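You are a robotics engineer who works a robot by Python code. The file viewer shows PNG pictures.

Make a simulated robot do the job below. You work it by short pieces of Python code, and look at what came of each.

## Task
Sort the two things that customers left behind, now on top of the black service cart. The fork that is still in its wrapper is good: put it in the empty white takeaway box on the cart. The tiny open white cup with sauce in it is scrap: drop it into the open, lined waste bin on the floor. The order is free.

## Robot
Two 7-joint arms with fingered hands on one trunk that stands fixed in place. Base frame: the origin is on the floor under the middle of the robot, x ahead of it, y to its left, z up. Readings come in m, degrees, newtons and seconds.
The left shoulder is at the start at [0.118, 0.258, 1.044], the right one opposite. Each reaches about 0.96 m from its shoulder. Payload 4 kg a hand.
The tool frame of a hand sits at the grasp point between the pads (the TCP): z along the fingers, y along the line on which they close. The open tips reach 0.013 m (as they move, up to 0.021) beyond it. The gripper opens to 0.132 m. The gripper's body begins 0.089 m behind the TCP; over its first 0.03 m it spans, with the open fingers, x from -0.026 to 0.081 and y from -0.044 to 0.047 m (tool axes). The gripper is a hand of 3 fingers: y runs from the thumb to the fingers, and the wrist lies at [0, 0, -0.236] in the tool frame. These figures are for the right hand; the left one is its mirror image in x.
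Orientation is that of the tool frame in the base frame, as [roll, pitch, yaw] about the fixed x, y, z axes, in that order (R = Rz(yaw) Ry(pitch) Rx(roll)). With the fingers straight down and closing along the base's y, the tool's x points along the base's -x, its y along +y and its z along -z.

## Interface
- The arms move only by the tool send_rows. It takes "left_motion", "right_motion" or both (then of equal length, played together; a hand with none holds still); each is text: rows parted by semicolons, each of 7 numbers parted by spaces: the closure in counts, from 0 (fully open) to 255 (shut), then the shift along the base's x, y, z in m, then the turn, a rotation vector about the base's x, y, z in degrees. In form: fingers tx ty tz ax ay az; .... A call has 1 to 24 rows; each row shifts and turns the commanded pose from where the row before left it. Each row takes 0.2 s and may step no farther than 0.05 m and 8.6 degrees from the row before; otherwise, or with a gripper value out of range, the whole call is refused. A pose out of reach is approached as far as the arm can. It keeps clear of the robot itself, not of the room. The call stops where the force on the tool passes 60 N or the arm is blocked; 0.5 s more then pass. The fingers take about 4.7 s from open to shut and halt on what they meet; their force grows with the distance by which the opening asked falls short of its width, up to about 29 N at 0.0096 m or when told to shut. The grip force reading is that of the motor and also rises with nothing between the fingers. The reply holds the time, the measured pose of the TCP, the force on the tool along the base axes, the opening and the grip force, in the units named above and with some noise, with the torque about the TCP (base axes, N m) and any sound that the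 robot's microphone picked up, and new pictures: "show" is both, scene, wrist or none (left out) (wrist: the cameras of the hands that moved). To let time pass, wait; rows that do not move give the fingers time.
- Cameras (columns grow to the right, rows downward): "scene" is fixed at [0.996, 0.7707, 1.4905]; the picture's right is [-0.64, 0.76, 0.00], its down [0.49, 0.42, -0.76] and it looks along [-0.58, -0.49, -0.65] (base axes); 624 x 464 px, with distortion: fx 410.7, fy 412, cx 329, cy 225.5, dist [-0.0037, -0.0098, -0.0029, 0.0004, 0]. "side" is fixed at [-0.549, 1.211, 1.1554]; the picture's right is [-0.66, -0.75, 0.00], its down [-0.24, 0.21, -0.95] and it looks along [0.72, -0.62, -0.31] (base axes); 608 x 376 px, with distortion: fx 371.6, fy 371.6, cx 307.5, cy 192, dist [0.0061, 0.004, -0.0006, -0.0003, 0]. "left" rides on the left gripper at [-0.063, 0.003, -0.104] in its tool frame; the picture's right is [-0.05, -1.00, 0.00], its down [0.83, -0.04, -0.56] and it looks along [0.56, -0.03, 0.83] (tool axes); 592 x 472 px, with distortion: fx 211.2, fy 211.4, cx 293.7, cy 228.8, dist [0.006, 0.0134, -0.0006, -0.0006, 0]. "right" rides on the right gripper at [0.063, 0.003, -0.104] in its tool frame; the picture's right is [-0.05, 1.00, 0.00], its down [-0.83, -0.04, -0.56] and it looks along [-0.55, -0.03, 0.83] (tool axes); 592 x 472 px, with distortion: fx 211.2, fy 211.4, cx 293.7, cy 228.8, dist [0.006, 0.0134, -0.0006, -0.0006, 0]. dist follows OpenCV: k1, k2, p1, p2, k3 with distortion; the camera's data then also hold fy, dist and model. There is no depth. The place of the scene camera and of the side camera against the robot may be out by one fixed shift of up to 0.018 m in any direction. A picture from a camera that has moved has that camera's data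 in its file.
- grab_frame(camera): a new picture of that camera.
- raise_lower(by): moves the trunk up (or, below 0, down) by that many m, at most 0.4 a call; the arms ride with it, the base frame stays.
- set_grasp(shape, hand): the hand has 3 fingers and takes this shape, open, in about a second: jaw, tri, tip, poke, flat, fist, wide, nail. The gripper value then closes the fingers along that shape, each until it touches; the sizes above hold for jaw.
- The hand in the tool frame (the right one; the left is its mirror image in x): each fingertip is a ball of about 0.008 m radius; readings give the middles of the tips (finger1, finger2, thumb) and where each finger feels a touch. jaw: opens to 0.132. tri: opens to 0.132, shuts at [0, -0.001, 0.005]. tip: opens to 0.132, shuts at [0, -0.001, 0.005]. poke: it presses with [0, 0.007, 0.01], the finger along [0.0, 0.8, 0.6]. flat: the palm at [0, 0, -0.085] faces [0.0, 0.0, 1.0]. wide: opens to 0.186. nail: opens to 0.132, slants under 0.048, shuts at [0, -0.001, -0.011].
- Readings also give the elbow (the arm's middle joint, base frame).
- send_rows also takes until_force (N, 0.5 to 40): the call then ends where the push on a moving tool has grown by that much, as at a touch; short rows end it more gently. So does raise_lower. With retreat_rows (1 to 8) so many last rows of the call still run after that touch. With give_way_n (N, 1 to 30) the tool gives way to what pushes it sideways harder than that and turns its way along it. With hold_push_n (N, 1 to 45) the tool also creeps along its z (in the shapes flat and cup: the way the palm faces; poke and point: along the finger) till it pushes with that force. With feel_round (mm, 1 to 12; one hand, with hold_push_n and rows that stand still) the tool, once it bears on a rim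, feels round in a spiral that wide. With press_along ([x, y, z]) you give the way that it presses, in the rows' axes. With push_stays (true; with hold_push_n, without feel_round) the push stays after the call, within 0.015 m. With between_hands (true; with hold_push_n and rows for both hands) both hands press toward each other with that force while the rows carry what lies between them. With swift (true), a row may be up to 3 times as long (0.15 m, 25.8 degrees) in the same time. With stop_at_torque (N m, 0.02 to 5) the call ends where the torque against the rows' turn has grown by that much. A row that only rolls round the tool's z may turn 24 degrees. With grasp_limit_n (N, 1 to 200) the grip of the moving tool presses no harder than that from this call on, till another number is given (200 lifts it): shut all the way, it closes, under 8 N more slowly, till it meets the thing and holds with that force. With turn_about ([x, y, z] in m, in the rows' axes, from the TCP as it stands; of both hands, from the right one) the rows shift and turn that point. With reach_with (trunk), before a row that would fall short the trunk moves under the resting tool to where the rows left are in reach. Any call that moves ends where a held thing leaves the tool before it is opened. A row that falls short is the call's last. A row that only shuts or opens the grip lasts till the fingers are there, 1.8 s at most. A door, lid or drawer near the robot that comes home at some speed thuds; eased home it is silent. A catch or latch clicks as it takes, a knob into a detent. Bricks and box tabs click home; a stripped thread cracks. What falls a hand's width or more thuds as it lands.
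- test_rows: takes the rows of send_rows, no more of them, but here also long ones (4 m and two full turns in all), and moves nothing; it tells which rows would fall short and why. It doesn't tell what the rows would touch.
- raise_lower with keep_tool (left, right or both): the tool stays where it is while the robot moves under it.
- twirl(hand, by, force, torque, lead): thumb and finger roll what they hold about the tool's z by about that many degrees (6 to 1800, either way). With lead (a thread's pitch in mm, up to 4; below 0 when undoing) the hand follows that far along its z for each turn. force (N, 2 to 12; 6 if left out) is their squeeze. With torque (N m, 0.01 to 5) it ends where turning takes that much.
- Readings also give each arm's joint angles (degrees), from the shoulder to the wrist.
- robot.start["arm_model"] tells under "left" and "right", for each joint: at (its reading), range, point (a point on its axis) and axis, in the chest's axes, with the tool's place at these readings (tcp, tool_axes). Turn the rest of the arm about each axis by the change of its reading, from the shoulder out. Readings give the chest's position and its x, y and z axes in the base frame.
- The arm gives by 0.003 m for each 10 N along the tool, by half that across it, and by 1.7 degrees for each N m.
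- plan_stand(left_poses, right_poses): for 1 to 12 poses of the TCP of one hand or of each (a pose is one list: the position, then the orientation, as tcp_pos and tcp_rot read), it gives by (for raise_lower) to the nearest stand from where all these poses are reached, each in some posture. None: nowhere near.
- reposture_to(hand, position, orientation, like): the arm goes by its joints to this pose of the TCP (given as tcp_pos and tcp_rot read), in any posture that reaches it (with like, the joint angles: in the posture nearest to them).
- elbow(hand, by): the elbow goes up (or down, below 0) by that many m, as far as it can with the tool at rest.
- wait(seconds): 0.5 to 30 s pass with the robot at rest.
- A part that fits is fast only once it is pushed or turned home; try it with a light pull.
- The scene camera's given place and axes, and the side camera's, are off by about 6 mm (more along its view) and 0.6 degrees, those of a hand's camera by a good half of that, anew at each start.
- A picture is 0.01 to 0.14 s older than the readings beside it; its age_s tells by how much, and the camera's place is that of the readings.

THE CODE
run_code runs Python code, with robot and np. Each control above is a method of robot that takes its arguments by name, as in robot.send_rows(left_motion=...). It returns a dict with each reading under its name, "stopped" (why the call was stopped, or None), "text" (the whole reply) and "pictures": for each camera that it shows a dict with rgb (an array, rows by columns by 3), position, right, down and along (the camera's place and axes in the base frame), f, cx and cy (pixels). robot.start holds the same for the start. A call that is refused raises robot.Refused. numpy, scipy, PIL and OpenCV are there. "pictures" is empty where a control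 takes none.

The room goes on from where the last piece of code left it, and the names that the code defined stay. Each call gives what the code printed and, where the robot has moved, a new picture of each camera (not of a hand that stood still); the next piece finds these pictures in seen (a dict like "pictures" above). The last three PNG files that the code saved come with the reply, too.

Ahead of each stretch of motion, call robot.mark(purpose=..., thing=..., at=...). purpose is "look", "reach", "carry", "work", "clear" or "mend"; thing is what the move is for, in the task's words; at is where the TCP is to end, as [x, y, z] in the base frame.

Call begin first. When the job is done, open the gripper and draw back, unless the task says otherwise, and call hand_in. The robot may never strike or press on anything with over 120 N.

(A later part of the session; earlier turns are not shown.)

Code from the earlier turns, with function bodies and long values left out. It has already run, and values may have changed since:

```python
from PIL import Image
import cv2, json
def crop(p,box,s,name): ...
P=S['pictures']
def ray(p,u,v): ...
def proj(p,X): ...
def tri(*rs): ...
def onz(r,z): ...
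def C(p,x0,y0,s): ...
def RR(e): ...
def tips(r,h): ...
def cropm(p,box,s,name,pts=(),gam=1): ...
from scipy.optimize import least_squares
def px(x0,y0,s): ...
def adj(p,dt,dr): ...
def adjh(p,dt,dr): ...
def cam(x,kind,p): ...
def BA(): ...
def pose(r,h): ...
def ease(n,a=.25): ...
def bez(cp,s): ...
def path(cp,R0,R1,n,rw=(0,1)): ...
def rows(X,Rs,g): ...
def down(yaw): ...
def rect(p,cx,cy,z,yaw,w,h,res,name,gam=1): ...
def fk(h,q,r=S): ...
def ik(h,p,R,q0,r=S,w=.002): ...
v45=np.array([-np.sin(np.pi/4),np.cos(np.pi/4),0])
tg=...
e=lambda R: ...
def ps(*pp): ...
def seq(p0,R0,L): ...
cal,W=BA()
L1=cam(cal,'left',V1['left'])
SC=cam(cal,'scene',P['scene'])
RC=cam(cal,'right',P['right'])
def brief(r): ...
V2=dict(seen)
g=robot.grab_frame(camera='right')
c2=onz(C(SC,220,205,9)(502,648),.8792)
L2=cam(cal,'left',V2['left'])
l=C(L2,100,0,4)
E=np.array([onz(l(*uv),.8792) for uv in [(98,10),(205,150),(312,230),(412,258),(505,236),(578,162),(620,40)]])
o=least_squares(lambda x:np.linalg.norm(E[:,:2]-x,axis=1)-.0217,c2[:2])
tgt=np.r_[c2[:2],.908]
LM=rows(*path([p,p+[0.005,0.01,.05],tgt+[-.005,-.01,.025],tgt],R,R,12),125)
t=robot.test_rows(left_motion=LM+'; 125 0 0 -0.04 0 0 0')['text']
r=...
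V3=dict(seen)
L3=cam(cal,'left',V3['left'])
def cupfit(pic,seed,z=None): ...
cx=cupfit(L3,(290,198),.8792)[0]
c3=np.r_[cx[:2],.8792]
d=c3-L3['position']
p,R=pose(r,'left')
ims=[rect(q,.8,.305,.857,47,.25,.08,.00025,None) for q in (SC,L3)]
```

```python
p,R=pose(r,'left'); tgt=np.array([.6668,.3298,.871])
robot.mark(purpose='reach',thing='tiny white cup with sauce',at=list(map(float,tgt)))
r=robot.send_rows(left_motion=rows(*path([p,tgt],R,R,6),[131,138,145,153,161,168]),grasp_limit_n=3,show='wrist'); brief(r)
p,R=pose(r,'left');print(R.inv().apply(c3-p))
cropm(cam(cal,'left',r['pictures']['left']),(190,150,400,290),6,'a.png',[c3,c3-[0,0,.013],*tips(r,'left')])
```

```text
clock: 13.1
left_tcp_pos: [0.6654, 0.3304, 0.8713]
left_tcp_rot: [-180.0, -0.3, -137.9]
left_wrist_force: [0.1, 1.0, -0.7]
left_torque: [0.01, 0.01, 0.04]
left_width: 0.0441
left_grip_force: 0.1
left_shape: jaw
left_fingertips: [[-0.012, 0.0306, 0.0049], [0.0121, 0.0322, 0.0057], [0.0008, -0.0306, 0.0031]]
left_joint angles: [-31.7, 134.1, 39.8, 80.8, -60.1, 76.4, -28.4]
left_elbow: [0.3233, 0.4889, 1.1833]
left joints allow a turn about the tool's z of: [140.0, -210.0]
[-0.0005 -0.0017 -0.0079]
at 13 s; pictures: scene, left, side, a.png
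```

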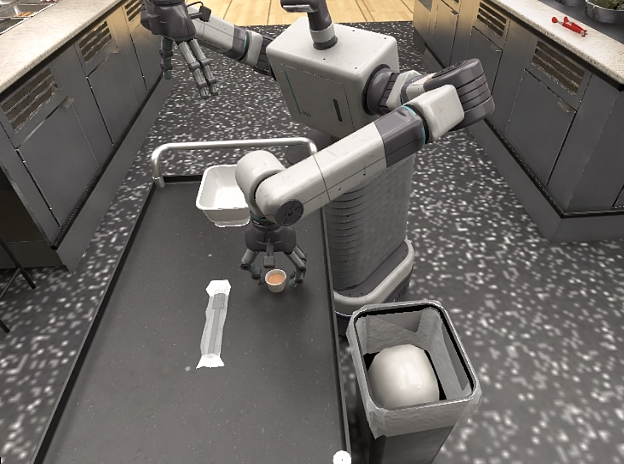

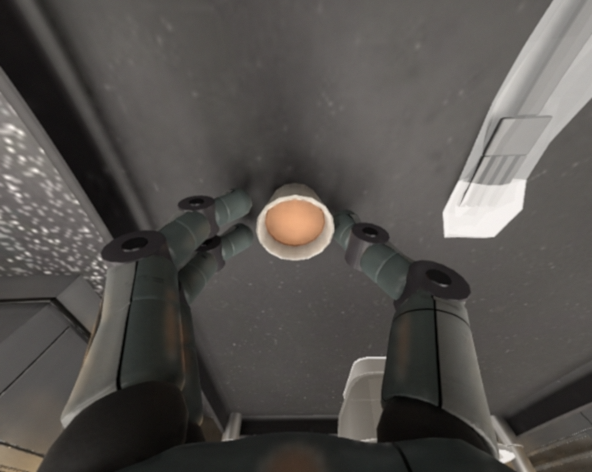

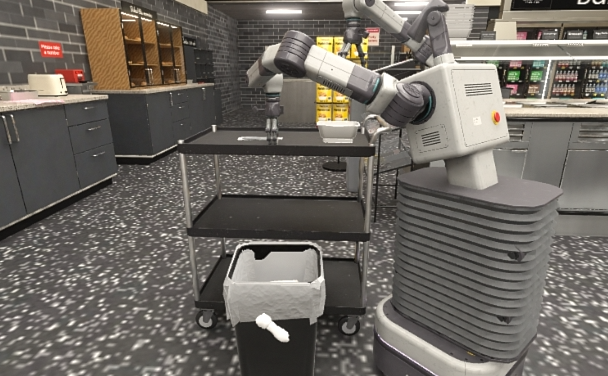

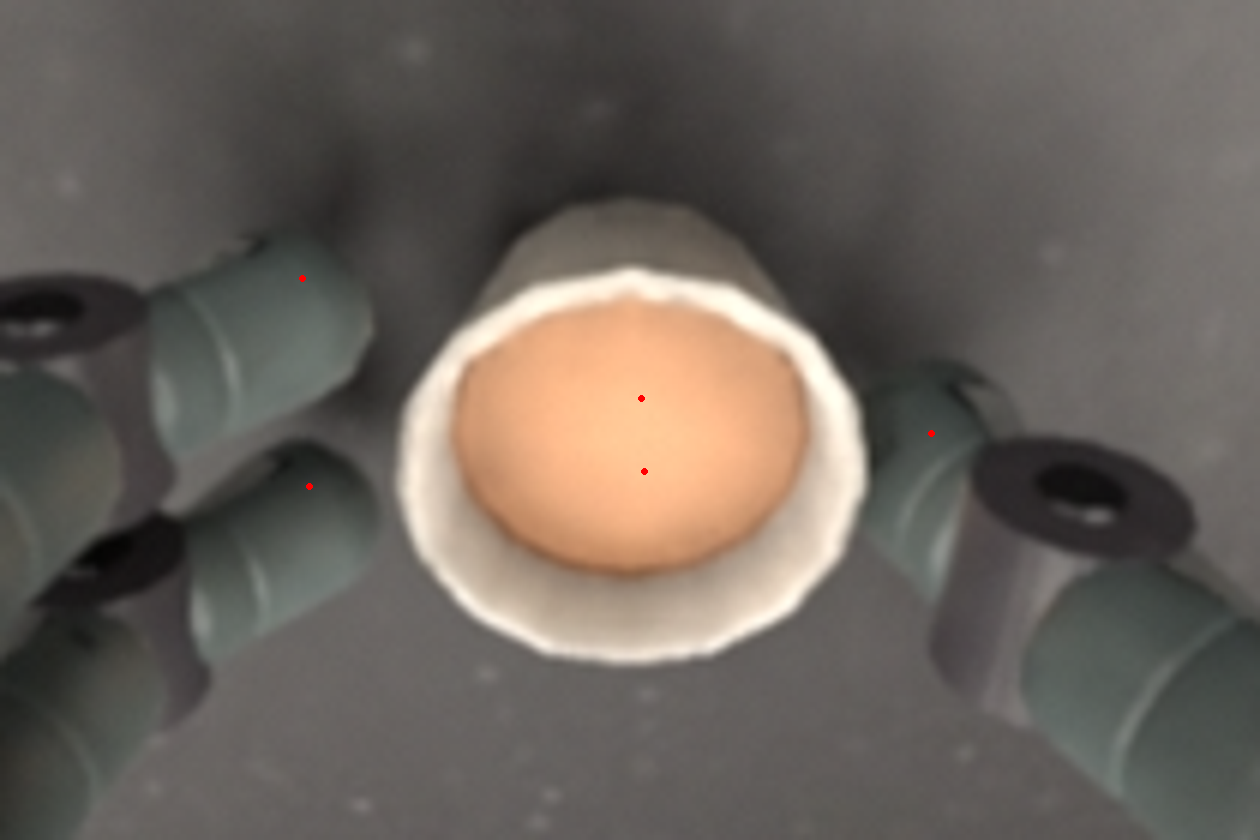

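```python
r=robot.send_rows(left_motion='; '.join('%d 0 0 0 0 0 0'%g for g in (175,182,189)),grasp_limit_n=3,show='wrist'); brief(r)
cropm(cam(cal,'left',r['pictures']['left']),(190,150,400,290),6,'a.png',[c3,c3-[0,0,.013],*tips(r,'left')])
```

```text
clock: 14.4
left_tcp_pos: [0.6656, 0.3304, 0.8714]
left_tcp_rot: [-180.0, -0.3, -137.9]
left_wrist_force: [0.0, 0.1, -1.0]
left_mean force: [-0.02, -0.2, 0.18]
left_torque: [0.0, 0.01, -0.01]
left_width: 0.0336
left_grip_force: 0.1
left_shape: jaw
left_fingertips: [[-0.0116, 0.0253, 0.0049], [0.0116, 0.0254, 0.0055], [0.0002, -0.0248, 0.0039]]
left_touch: [[-0.0094, 0.0176, 0.0034], -, [-0.0036, -0.0167, 0.0028]]
left_joint angles: [-31.7, 134.2, 39.8, 80.8, -60.1, 76.4, -28.5]
left_elbow: [0.3233, 0.4889, 1.1833]
left joints allow a turn about the tool's z of: [140.0, -210.0]
at 14 s; pictures: scene, left, side, a.png
```

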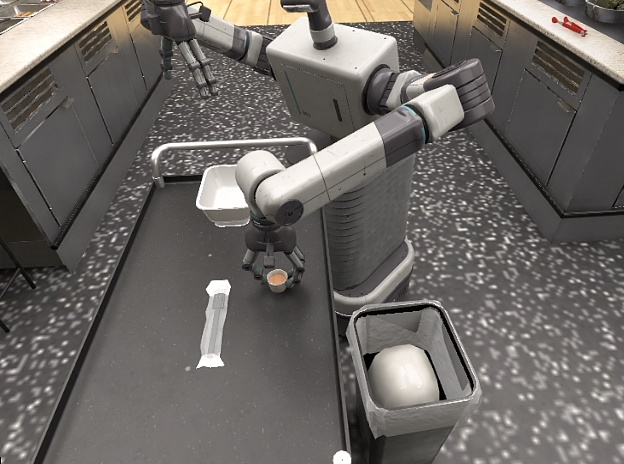

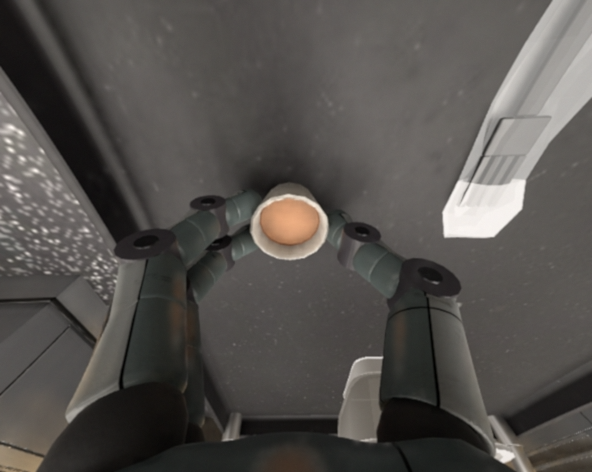

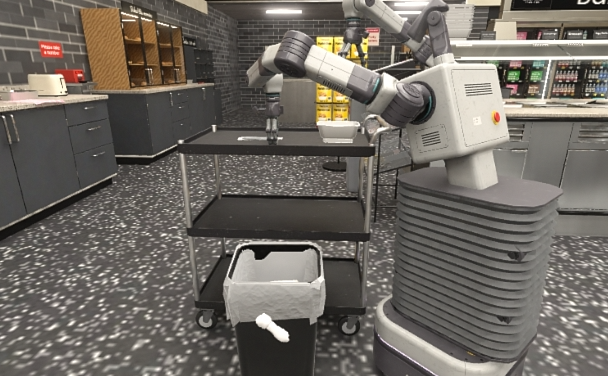

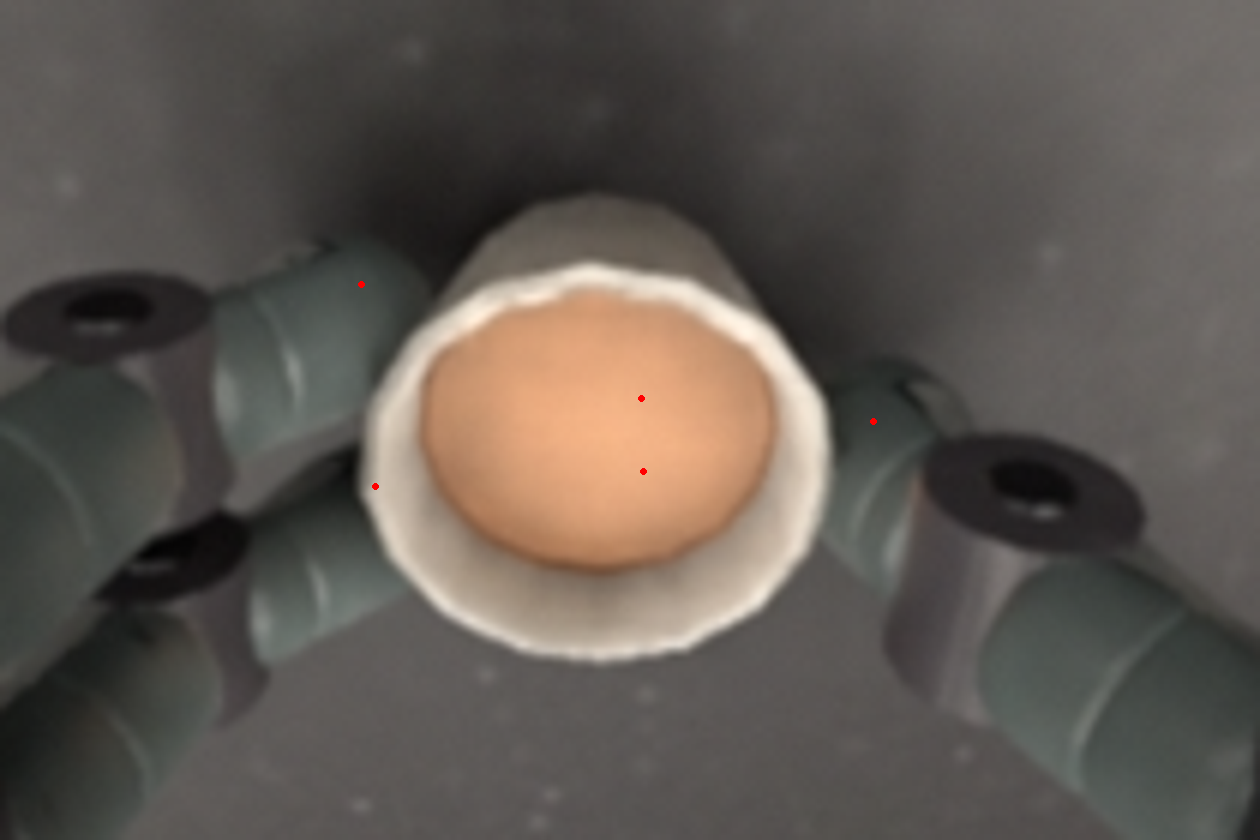

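```python
r=robot.send_rows(left_motion='195 0 0 0 0 0 0',grasp_limit_n=3,show='wrist'); brief(r)
cropm(cam(cal,'left',r['pictures']['left']),(190,150,400,290),6,'a.png',[c3,c3-[0,0,.013],*tips(r,'left')])
```

```text
clock: 15.0
left_tcp_pos: [0.6656, 0.3304, 0.8715]
left_tcp_rot: [-180.0, -0.3, -137.9]
left_wrist_force: [-0.7, -0.1, -0.1]
left_mean force: [0.19, -0.15, 0.17]
left_torque: [0.01, -0.01, -0.02]
left_width: 0.0322
left_grip_force: 2.7
left_shape: jaw
left_fingertips: [[-0.0116, 0.0253, 0.0049], [0.0119, 0.0226, 0.0058], [0.0, -0.024, 0.0037]]
left_touch: [[-0.0094, 0.0174, 0.0043], -, [-0.0023, -0.0169, 0.0018]]
left_joint angles: [-31.7, 134.2, 39.8, 80.8, -60.1, 76.4, -28.5]
left_elbow: [0.3233, 0.4889, 1.1833]
left joints allow a turn about the tool's z of: [140.0, -210.0]
at 15 s; pictures: scene, side, a.png
```

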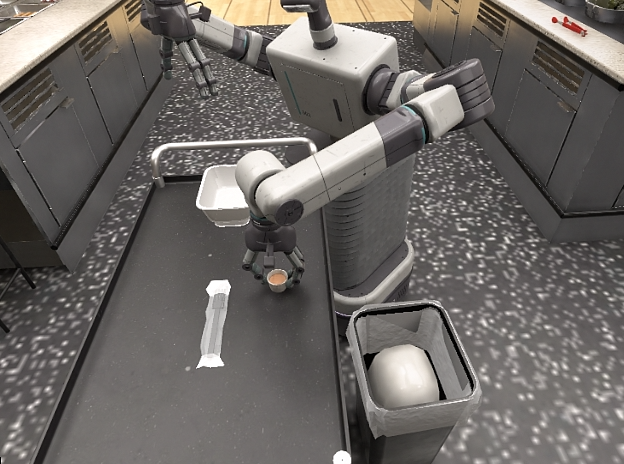

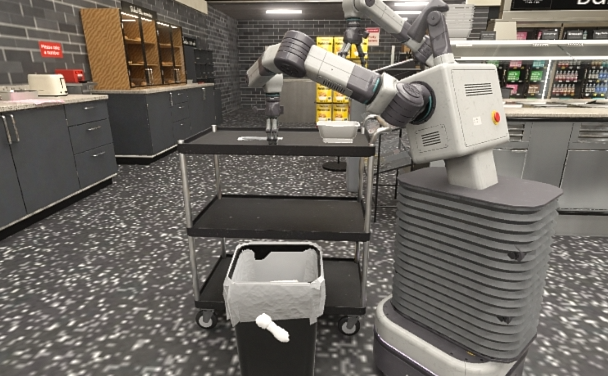

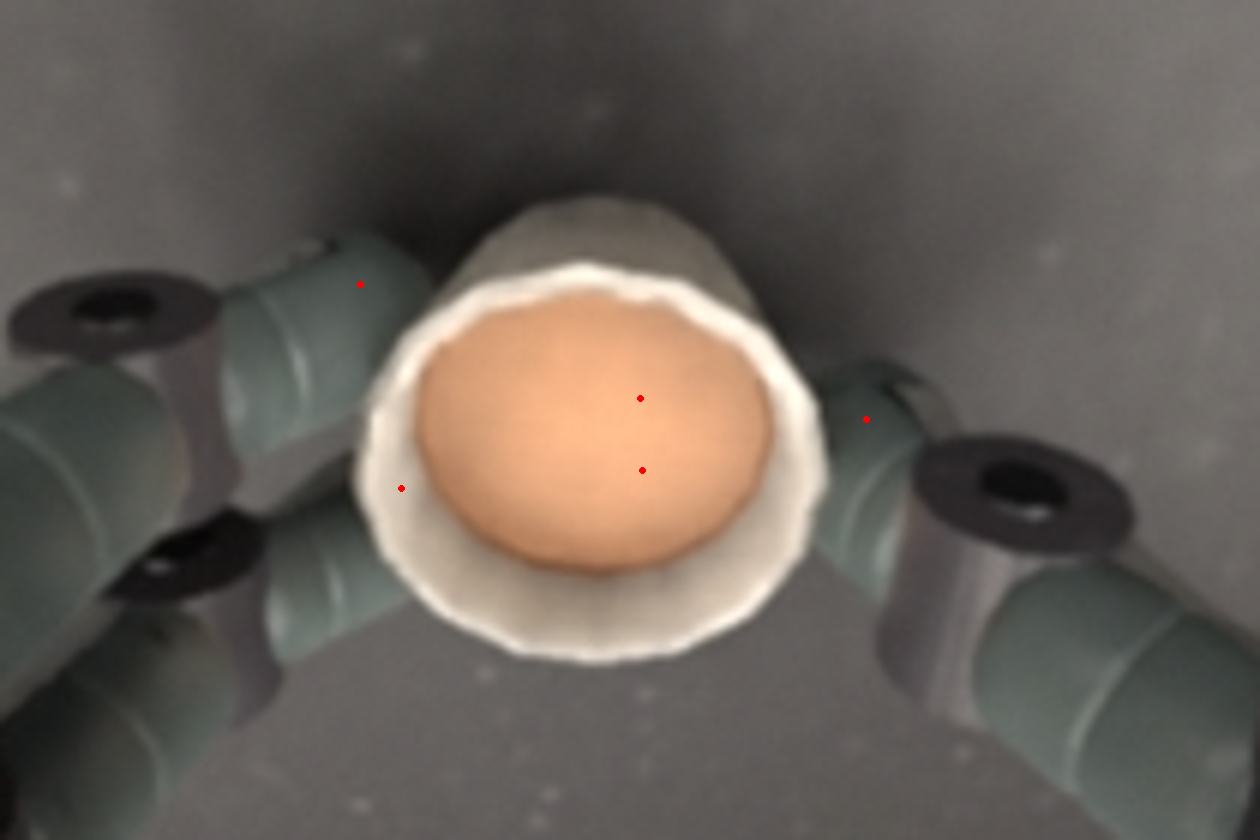

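```python
p,R=pose(r,'left'); binc=np.mean([W['bin%d'%i] for i in range(4)],0); print(binc)
robot.mark(purpose='carry',thing='tiny white cup with sauce',at=[.398,.528,.50])
r=robot.send_rows(left_motion=rows(*path([p,p+[0,0,.03],p+[-.004,.003,.05]],R,R,6),195),show='wrist'); brief(r)
cropm(cam(cal,'left',r['pictures']['left']),(190,150,400,290),6,'a.png',[*tips(r,'left')])
```

```text
[0.3985 0.528  0.5007]
clock: 16.7
left_tcp_pos: [0.6629, 0.3339, 0.9214]
left_tcp_rot: [-180.0, -0.3, -137.9]
left_wrist_force: [0.2, -0.5, -0.4]
left_torque: [-0.02, 0.04, -0.02]
left_width: 0.0323
left_grip_force: 2.9
left_shape: jaw
left_fingertips: [[-0.0121, 0.0237, 0.0052], [0.0119, 0.0226, 0.0058], [0.0, -0.024, 0.0037]]
left_touch: [[-0.0083, 0.0178, 0.0038], -, [-0.001, -0.0165, 0.0021]]
left_joint angles: [-27.2, 134.3, 40.1, 79.6, -58.4, 81.5, -29.4]
left_elbow: [0.3155, 0.4866, 1.1984]
left joints allow a turn about the tool's z of: [140.0, -210.0]
at 17 s; pictures: scene, left, side, a.png
```

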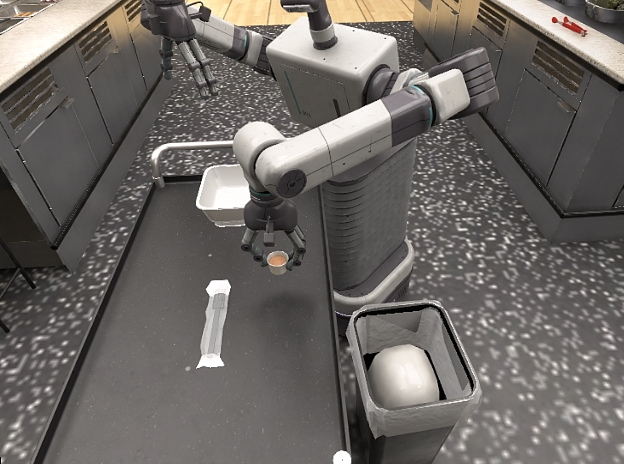

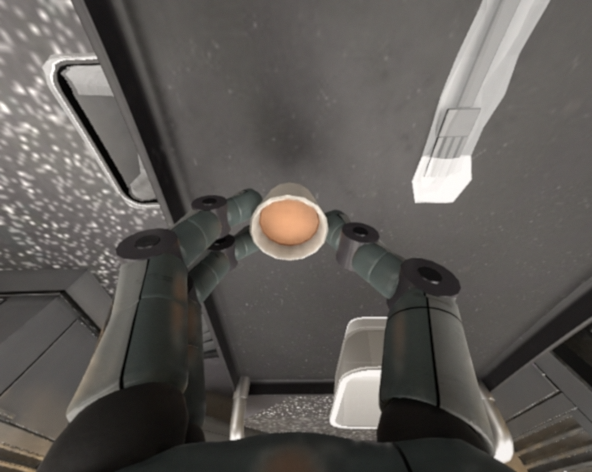

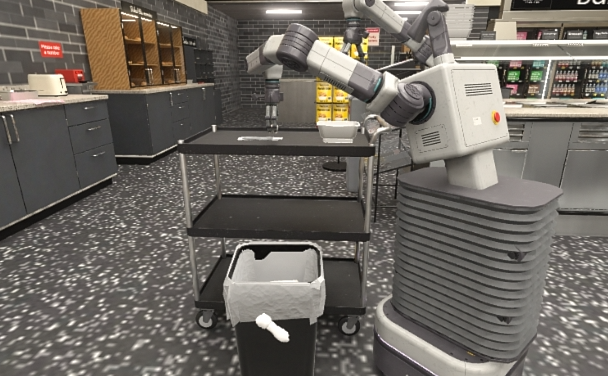

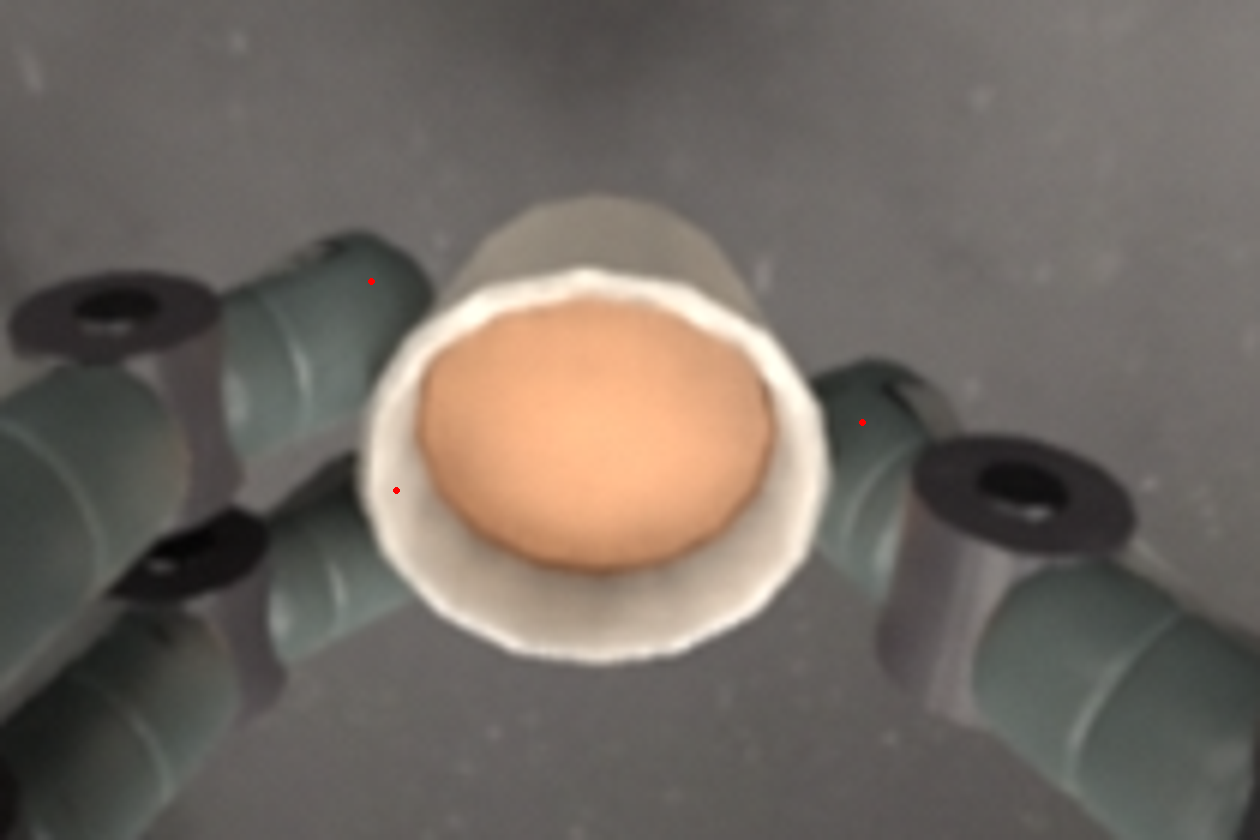

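```python
p,R=pose(r,'left'); pb=np.array([.398,.528,.487])
X,Rs=path([p,[.50,.455,.965],[.385,.54,.99],[.398,.528,.84],pb],R,R,24)
print(np.c_[X,X@v45])
LM=rows(X,Rs,195); print(robot.test_rows(left_motion=LM)['text'])
L=[(X[i],R) for i in (5,8,11,14,17,20,24)]+[((.40,.528,.75),R),((.45,.50,.92),R),((.6,.42,.99),R),((.795,.305,.91),down(46.5)),tg['fork'],((.79,.30,.92),down(46.5)),((.6,.11,1.0),tg['box'][1]),tg['box']]
rm=['0 0 0 0 0 0 0']*len(L); rm[9]='0 0 -0.2 -0.01 0 0 0'
print(robot.test_rows(left_motion=seq(p,R,L),right_motion='; '.join(rm))['text'])
```

```text
[[ 0.6629  0.3339  0.9214 -0.2326]
 [ 0.659   0.3368  0.9224 -0.2279]
 [ 0.6478  0.3451  0.9254 -0.2141]
 [ 0.6301  0.3583  0.93   -0.1922]
 [ 0.6069  0.3755  0.9357 -0.1637]
 [ 0.5799  0.3956  0.9416 -0.1303]
 [ 0.5507  0.4172  0.9465 -0.0944]
 [ 0.5209  0.4392  0.9488 -0.0578]
 [ 0.4912  0.4611  0.9465 -0.0213]
 [ 0.4626  0.4821  0.9363  0.0138]
 [ 0.4383  0.4998  0.9149  0.0435]
 [ 0.4216  0.5119  0.8843  0.0638]
 [ 0.4115  0.5192  0.8494  0.0762]
 [ 0.4054  0.5234  0.8131  0.0835]
 [ 0.4018  0.5259  0.7763  0.0878]
 [ 0.3997  0.5273  0.7393  0.0902]
 [ 0.3985  0.528   0.7023  0.0915]
 [ 0.398   0.5283  0.6652  0.0921]
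 [ 0.3978  0.5283  0.6282  0.0923]
 [ 0.3978  0.5282  0.5915  0.0922]
 [ 0.3979  0.5281  0.5574  0.0921]
 [ 0.3979  0.5281  0.5282  0.092 ]
 [ 0.398   0.528   0.5057  0.0919]
 [ 0.398   0.528   0.4917  0.0919]
 [ 0.398   0.528   0.487   0.0919]]
every row is in reach
left fingertips at the last pose, as now bent (base frame): [[0.39, 0.554, 0.482], [0.373, 0.537, 0.482], [0.413, 0.51, 0.483]]
every row is in reach
left fingertips at the last pose, as now bent (base frame): [[0.566, 0.111, 0.919], [0.551, 0.095, 0.912], [0.592, 0.069, 0.917]]
right fingertips at the last pose, as now bent (base frame): [[0.552, -0.134, 1.138], [0.576, -0.134, 1.138], [0.564, -0.283, 1.139]]
at 17 s; pictures: scene, side
```

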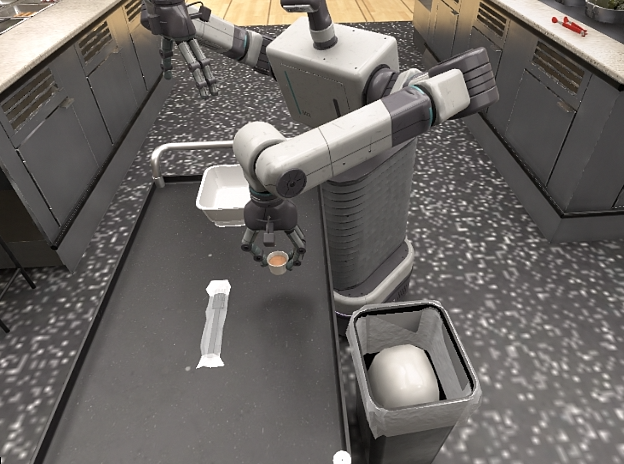

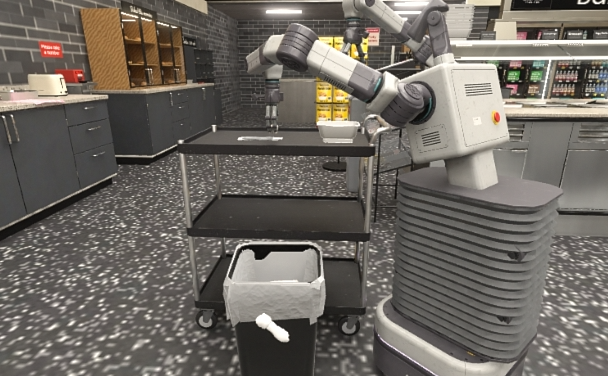

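```python
robot.mark(purpose='carry',thing='tiny white cup with sauce',at=list(map(float,pb)))
r=robot.send_rows(left_motion=LM); brief(r)
```

```text
clock: 21.8
left_tcp_pos: [0.3963, 0.5251, 0.4876]
left_tcp_rot: [179.9, -0.3, -137.9]
left_wrist_force: [0.4, -0.1, 0.3]
left_torque: [0.0, 0.03, 0.02]
left_width: 0.0323
left_grip_force: 3.0
left_shape: jaw
left_fingertips: [[-0.0121, 0.0237, 0.0052], [0.0119, 0.0226, 0.0058], [0.0, -0.024, 0.0037]]
left_touch: [[-0.009, 0.0179, 0.0043], -, [-0.0024, -0.0174, 0.0015]]
left_joint angles: [-13.3, 68.8, 1.7, 93.0, -112.5, 60.1, -45.4]
left_elbow: [0.0795, 0.5761, 0.9229]
left joints allow a turn about the tool's z of: [130.0, -260.0]
at 22 s; pictures: scene, left, side
```

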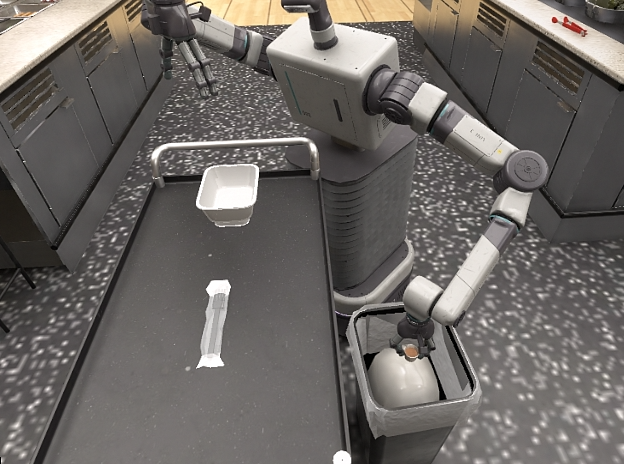

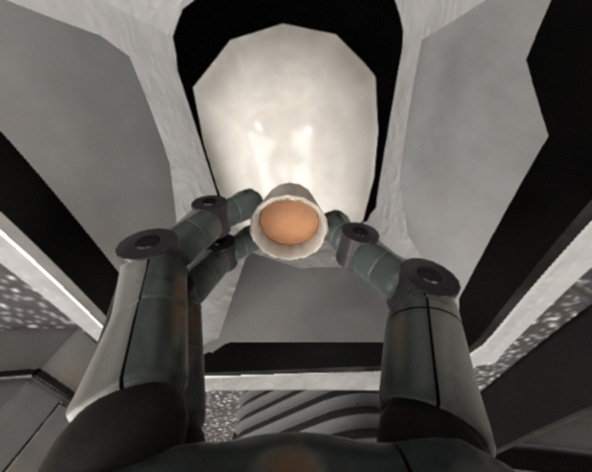

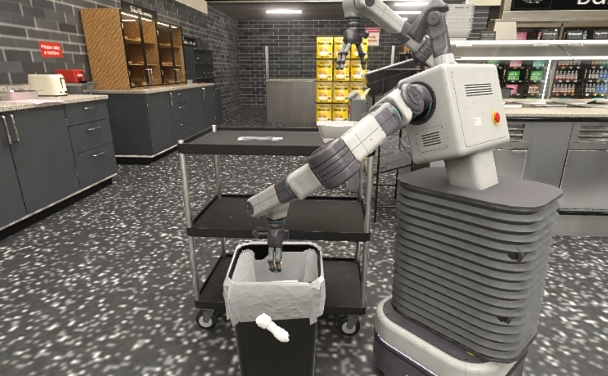

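```python
robot.mark(purpose='clear',thing='tiny white cup with sauce',at=list(map(float,pb)))
r=robot.send_rows(left_motion='140 0 0 0 0 0 0'); brief(r)
```

```text
clock: 23.1
left_tcp_pos: [0.3965, 0.5251, 0.488]
left_tcp_rot: [-180.0, -0.2, -137.9]
left_wrist_force: [0.2, -0.4, 0.2]
left_mean force: [0.07, 0.03, 0.18]
left_torque: [0.01, 0.01, -0.02]
left_width: 0.0587
left_grip_force: 0.1
left_shape: jaw
left_fingertips: [[-0.0114, 0.0372, 0.005], [0.0113, 0.0372, 0.0052], [-0.0002, -0.0378, 0.0042]]
left_joint angles: [-13.4, 68.8, 1.8, 93.1, -112.6, 60.1, -45.4]
left_elbow: [0.0795, 0.5761, 0.9229]
left joints allow a turn about the tool's z of: [130.0, -260.0]
at 24 s; pictures: scene, left, side
```

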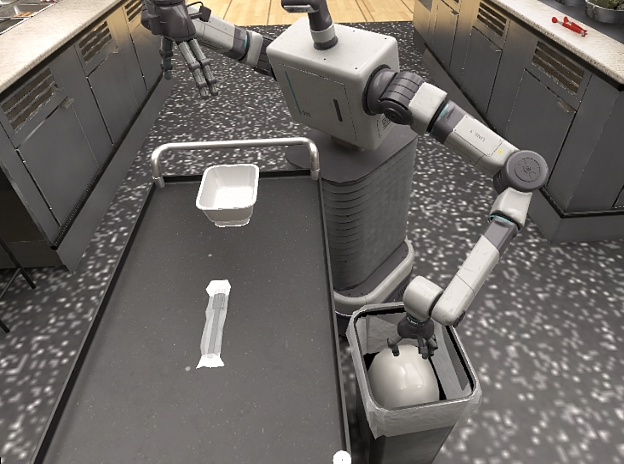

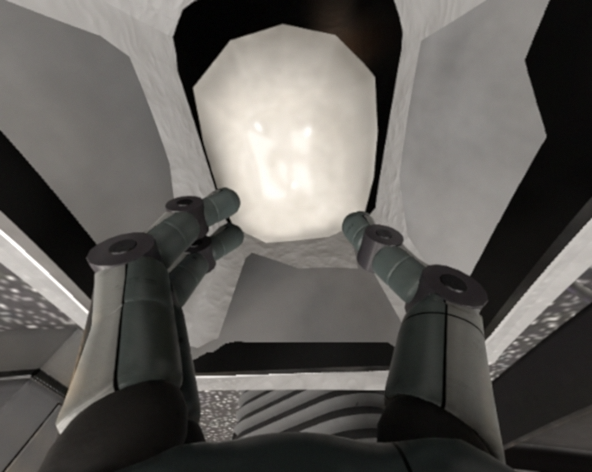

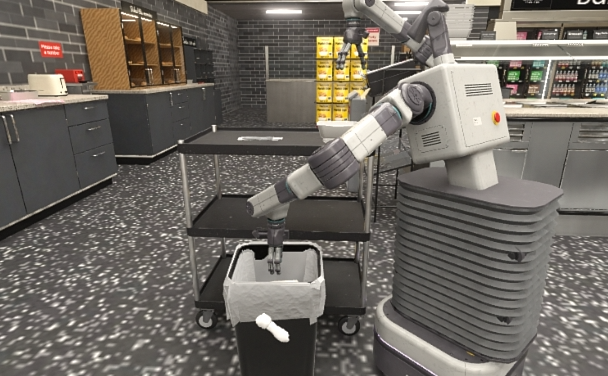

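```python
V4=dict(seen)
cropm(V4['left'],(150,0,450,280),3,'a.png',[],.5)
dd=[np.abs(cv2.GaussianBlur(V4[k]['rgb'].astype(np.float32)-P[k]['rgb'],(0,0),1)).clip(0,63).astype(np.uint8)*4 for k in('scene','side')]
Image.fromarray(np.vstack([dd[0][:,:608],dd[1]])).save('b.png')
p,R=pose(r,'left'); pr,Rr=pose(r,'right')
pf=np.array([.799,.304,.905])
X,Rs=path([p,[.385,.535,.90],[.36,.55,1.08],[.72,.35,1.03],pf],R,down(46.5),24)
print(np.c_[X,X@v45])
LM=rows(X,Rs,160); RM=rows(*path([pr,pr+[-.005,-.21,-.01]],Rr,Rr,24),0)
print(robot.test_rows(left_motion=LM,right_motion=RM)['text'])
L=[(X[i],Rs[i]) for i in (5,8,11,14,17,20,24)]+[((.799,.304,.85),down(46.5)),((.79,.30,.92),down(46.5)),((.6,.11,1.0),tg['box'][1]),tg['box']]
rm=['0 0 0 0 0 0 0']*len(L); rm[3]='0 -0.005 -0.21 -0.01 0 0 0'
print(robot.test_rows(left_motion=seq(p,R,L),right_motion='; '.join(rm))['text'])
```

```text
[[ 0.3965  0.5251  0.488   0.0909]
 [ 0.3963  0.5252  0.4942  0.0912]
 [ 0.3958  0.5257  0.512   0.0918]
 [ 0.395   0.5264  0.5402  0.0929]
 [ 0.3939  0.5273  0.5769  0.0943]
 [ 0.3929  0.5282  0.6196  0.0957]
 [ 0.3923  0.5289  0.6654  0.0965]
 [ 0.3928  0.529   0.7117  0.0963]
 [ 0.3948  0.5283  0.758   0.0944]
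 [ 0.3993  0.5261  0.804   0.0897]
 [ 0.4075  0.5219  0.8494  0.0809]
 [ 0.4212  0.5147  0.893   0.0661]
 [ 0.4423  0.5033  0.9325  0.0431]
 [ 0.4717  0.4872  0.9643  0.011 ]
 [ 0.5075  0.4675  0.9858 -0.0283]
 [ 0.5466  0.4458  0.9973 -0.0713]
 [ 0.587   0.4233  1.0007 -0.1157]
 [ 0.6273  0.4008  0.9975 -0.1601]
 [ 0.667   0.3786  0.9889 -0.2039]
 [ 0.7052  0.3572  0.9756 -0.246 ]
 [ 0.7392  0.3381  0.9586 -0.2837]
 [ 0.7666  0.3226  0.94   -0.3139]
 [ 0.7855  0.3118  0.9224 -0.335 ]
 [ 0.7959  0.3058  0.9097 -0.3465]
 [ 0.799   0.304   0.905  -0.35  ]]
every row is in reach
left fingertips at the last pose, as now bent (base frame): [[0.781, 0.341, 0.899], [0.764, 0.324, 0.899], [0.827, 0.281, 0.9]]
right fingertips at the last pose, as now bent (base frame): [[0.548, -0.144, 1.138], [0.572, -0.144, 1.138], [0.56, -0.293, 1.139]]
every row is in reach
left fingertips at the last pose, as now bent (base frame): [[0.559, 0.123, 0.918], [0.542, 0.107, 0.911], [0.603, 0.062, 0.916]]
right fingertips at the last pose, as now bent (base frame): [[0.547, -0.144, 1.138], [0.571, -0.144, 1.138], [0.559, -0.293, 1.139]]
at 24 s; pictures: scene, side, a.png, b.png
```

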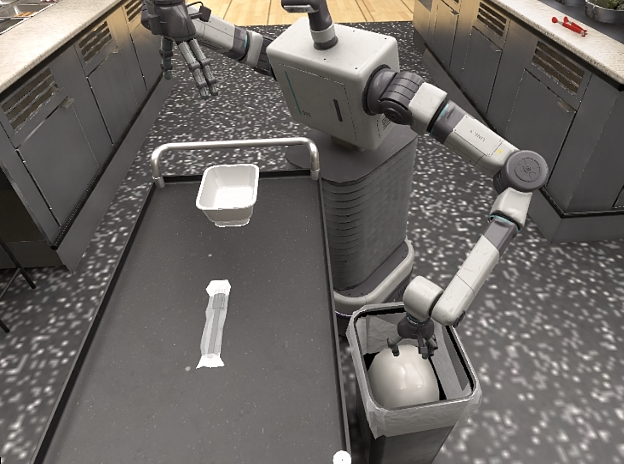

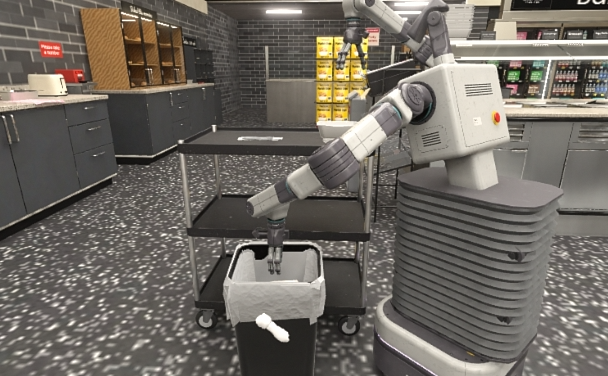

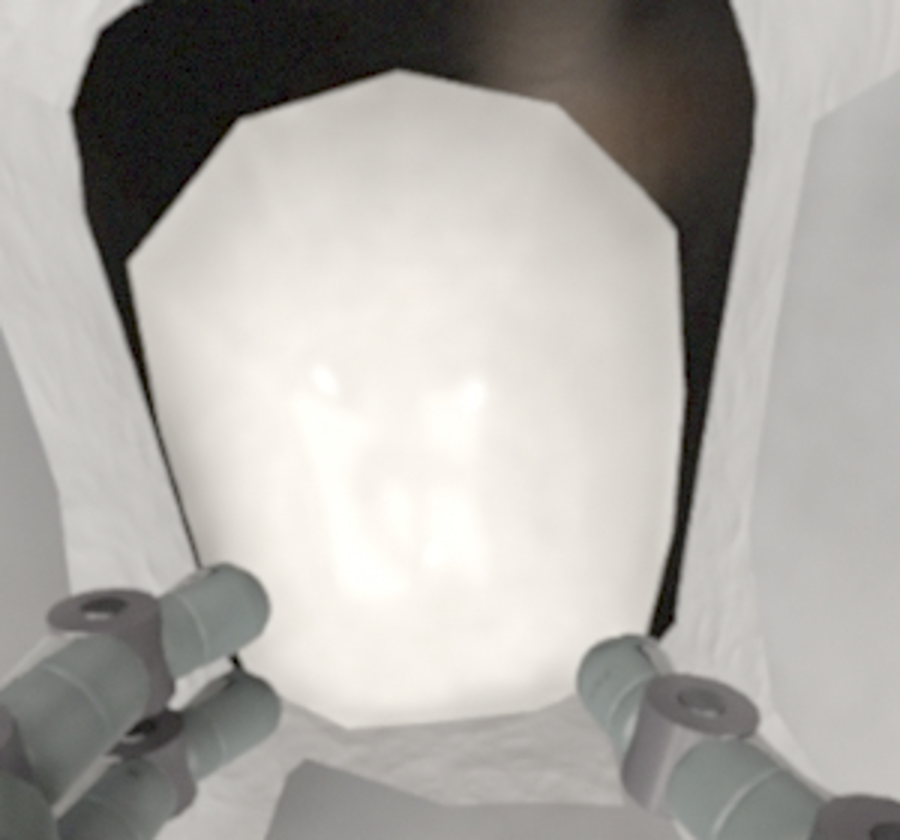

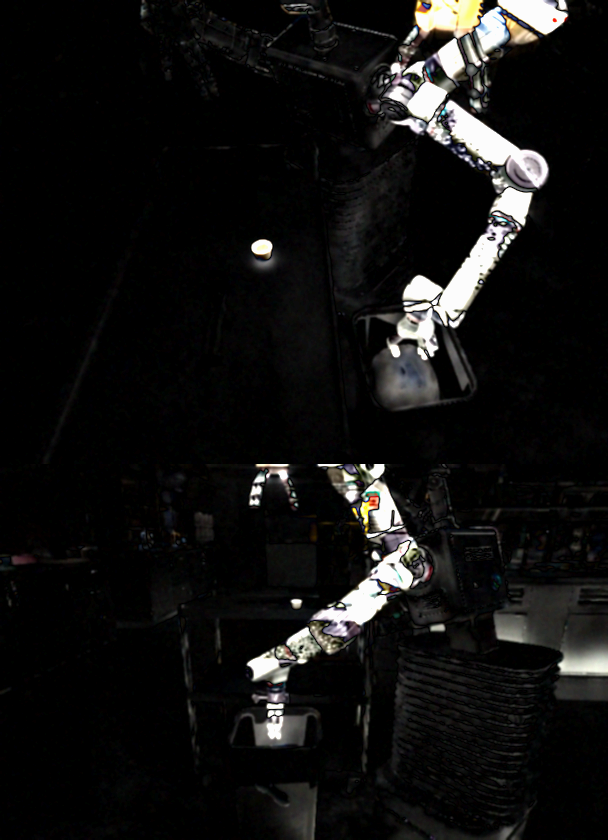

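```python
robot.mark(purpose='reach',thing='fork in its wrapper',at=[.799,.304,.855])
r=robot.set_grasp(shape='nail',hand='left'); print(r['left_fingertips'],r['stopped'])
LM=rows(X,Rs,164)
r=robot.send_rows(left_motion=LM,right_motion=RM,grasp_limit_n=8); print(r['text'])
```

```text
[[-0.0123, 0.0727, 0.0057], [0.0111, 0.0736, 0.0045], [-0.0012, -0.073, 0.0047]] None
clock: 33.8
left_tcp_pos: [0.7986, 0.3065, 0.9048]
left_tcp_rot: [179.9, 0.3, -133.9]
left_wrist_force: [0.7, 0.0, 0.2]
left_torque: [-0.01, -0.01, 0.02]
left_width: 0.0488
left_grip_force: 0.0
left_shape: nail
left_fingertips: [[-0.0121, 0.0323, -0.0112], [0.0125, 0.0317, -0.0107], [0.0004, -0.0324, -0.0107]]
left_joint angles: [115.8, 27.0, -83.7, 34.3, -94.7, 99.7, -36.8]
left_elbow: [0.4331, 0.3844, 1.0849]
right_tcp_pos: [0.5598, -0.2181, 1.142]
right_tcp_rot: [-180.0, -0.1, 180.0]
right_wrist_force: [0.6, -1.1, -0.9]
right_torque: [0.02, -0.01, 0.0]
right_width: 0.1319
right_grip_force: 0.1
right_shape: jaw
right_fingertips: [[0.0118, 0.0739, 0.0051], [-0.0122, 0.0737, 0.0052], [0.0006, -0.0748, 0.0032]]
right_joint angles: [150.1, 44.2, -88.6, 98.8, 125.6, -113.4, -27.5]
right_elbow: [0.3153, -0.4694, 1.2166]
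left joints allow a turn about the tool's z of: [130.0, -210.0]
right joints allow a turn about the tool's z of: [210.0, -140.0]
trunk travel left (down, up): [-0.1, 0.362]
chest position: [0.0855, -0.0005, 1.0545]
chest axes: [[0.943, -0.0001, -0.3328], [0.0, 1.0, -0.0002], [0.3328, 0.0001, 0.943]]
at 34 s; pictures: scene, right, left, side
```

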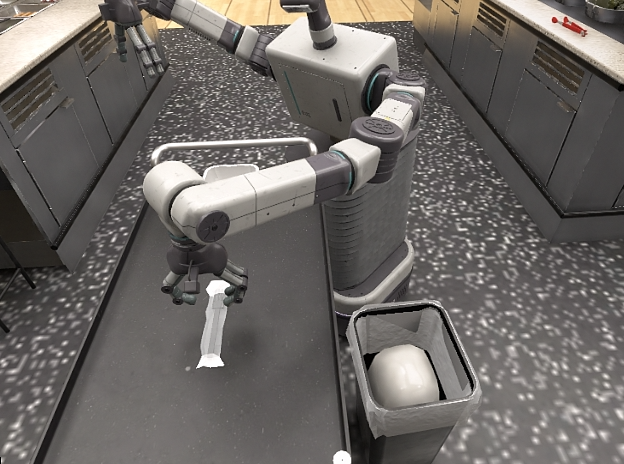

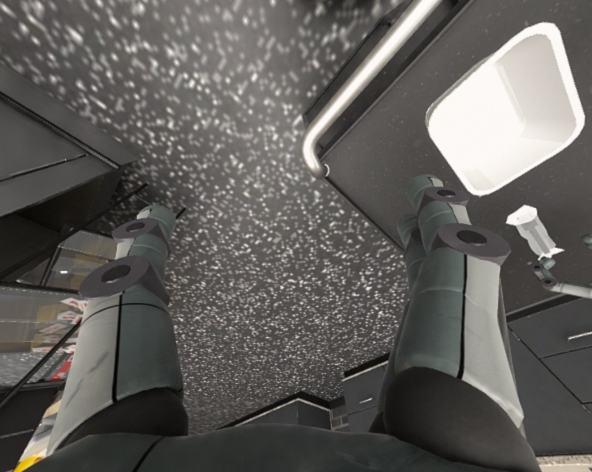

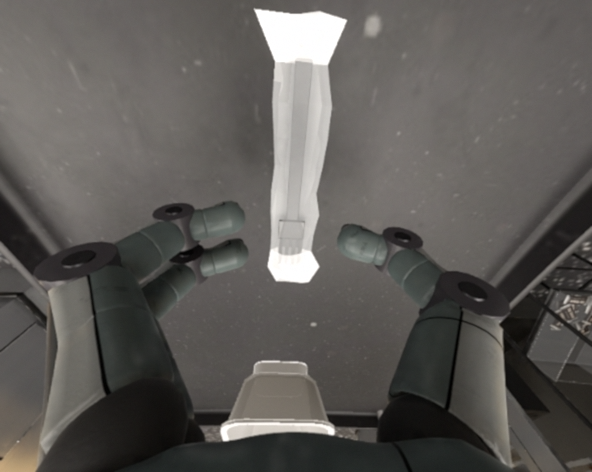

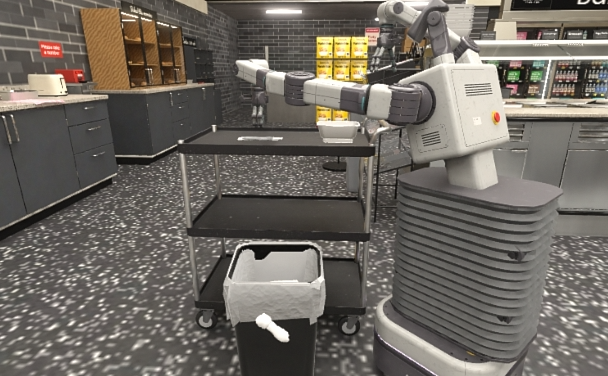

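```python
V5=dict(seen); L5=cam(cal,'left',V5['left']); R5=cam(cal,'right',V5['right']); r5=r
p,R=pose(r,'left')
ims=[rect(q,.8,.305,.857,46.5,.25,.09,.00025,None) for q in (SC,L5)]
Image.fromarray(np.vstack([np.array(i) for i in ims])).save('a.png')
def ontool(pic,uv,x):
    o,d=ray(pic,*uv);o=R.inv().apply(o-p);d=R.inv().apply(d);return o+d*(x-o[0])/d[0]
for uv,x in [((173,211),-.023),((152,214),-.023),((77,258),-.023),((34,270),-.023),((402,236),-.012),((423,241),-.012),((473,291),-.012),((513,303),-.012)]: print(uv,ontool(L5,uv,x))
cropm(cam(cal,'scene',V5['scene']),(150,240,270,380),7,'b.png',tips(r,'left'),.7)
ims=[rect(q,.560,.0675,.925,45,.22,.16,.0003,None,3) for q in (RC,R5)]
Image.fromarray(np.vstack([np.array(i) for i in ims])).save('c.png')
print('specks',tri(ray(L5,313,324),C(SC,170,150,5)(200,526),ray(L1,422,184.2)),tri(ray(L5,373,26),C(SC,170,150,5)(89,1092)))
```

```text
(173, 211) [-0.023   0.0464 -0.032 ]
(152, 214) [-0.023   0.0527 -0.0349]
(77, 258) [-0.023   0.0588 -0.0595]
(34, 270) [-0.023   0.0646 -0.0641]
(402, 236) [-0.012  -0.0493 -0.027 ]
(423, 241) [-0.012  -0.0571 -0.0303]
(473, 291) [-0.012  -0.0594 -0.0573]
(513, 303) [-0.012  -0.0685 -0.0613]
specks (array([0.6985, 0.152 , 0.8522]), [0.0004, 0.0006, 0.0002]) (array([0.892 , 0.3465, 0.8526]), [0.0, 0.0])
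at 34 s; pictures: a.png, b.png, c.png
```

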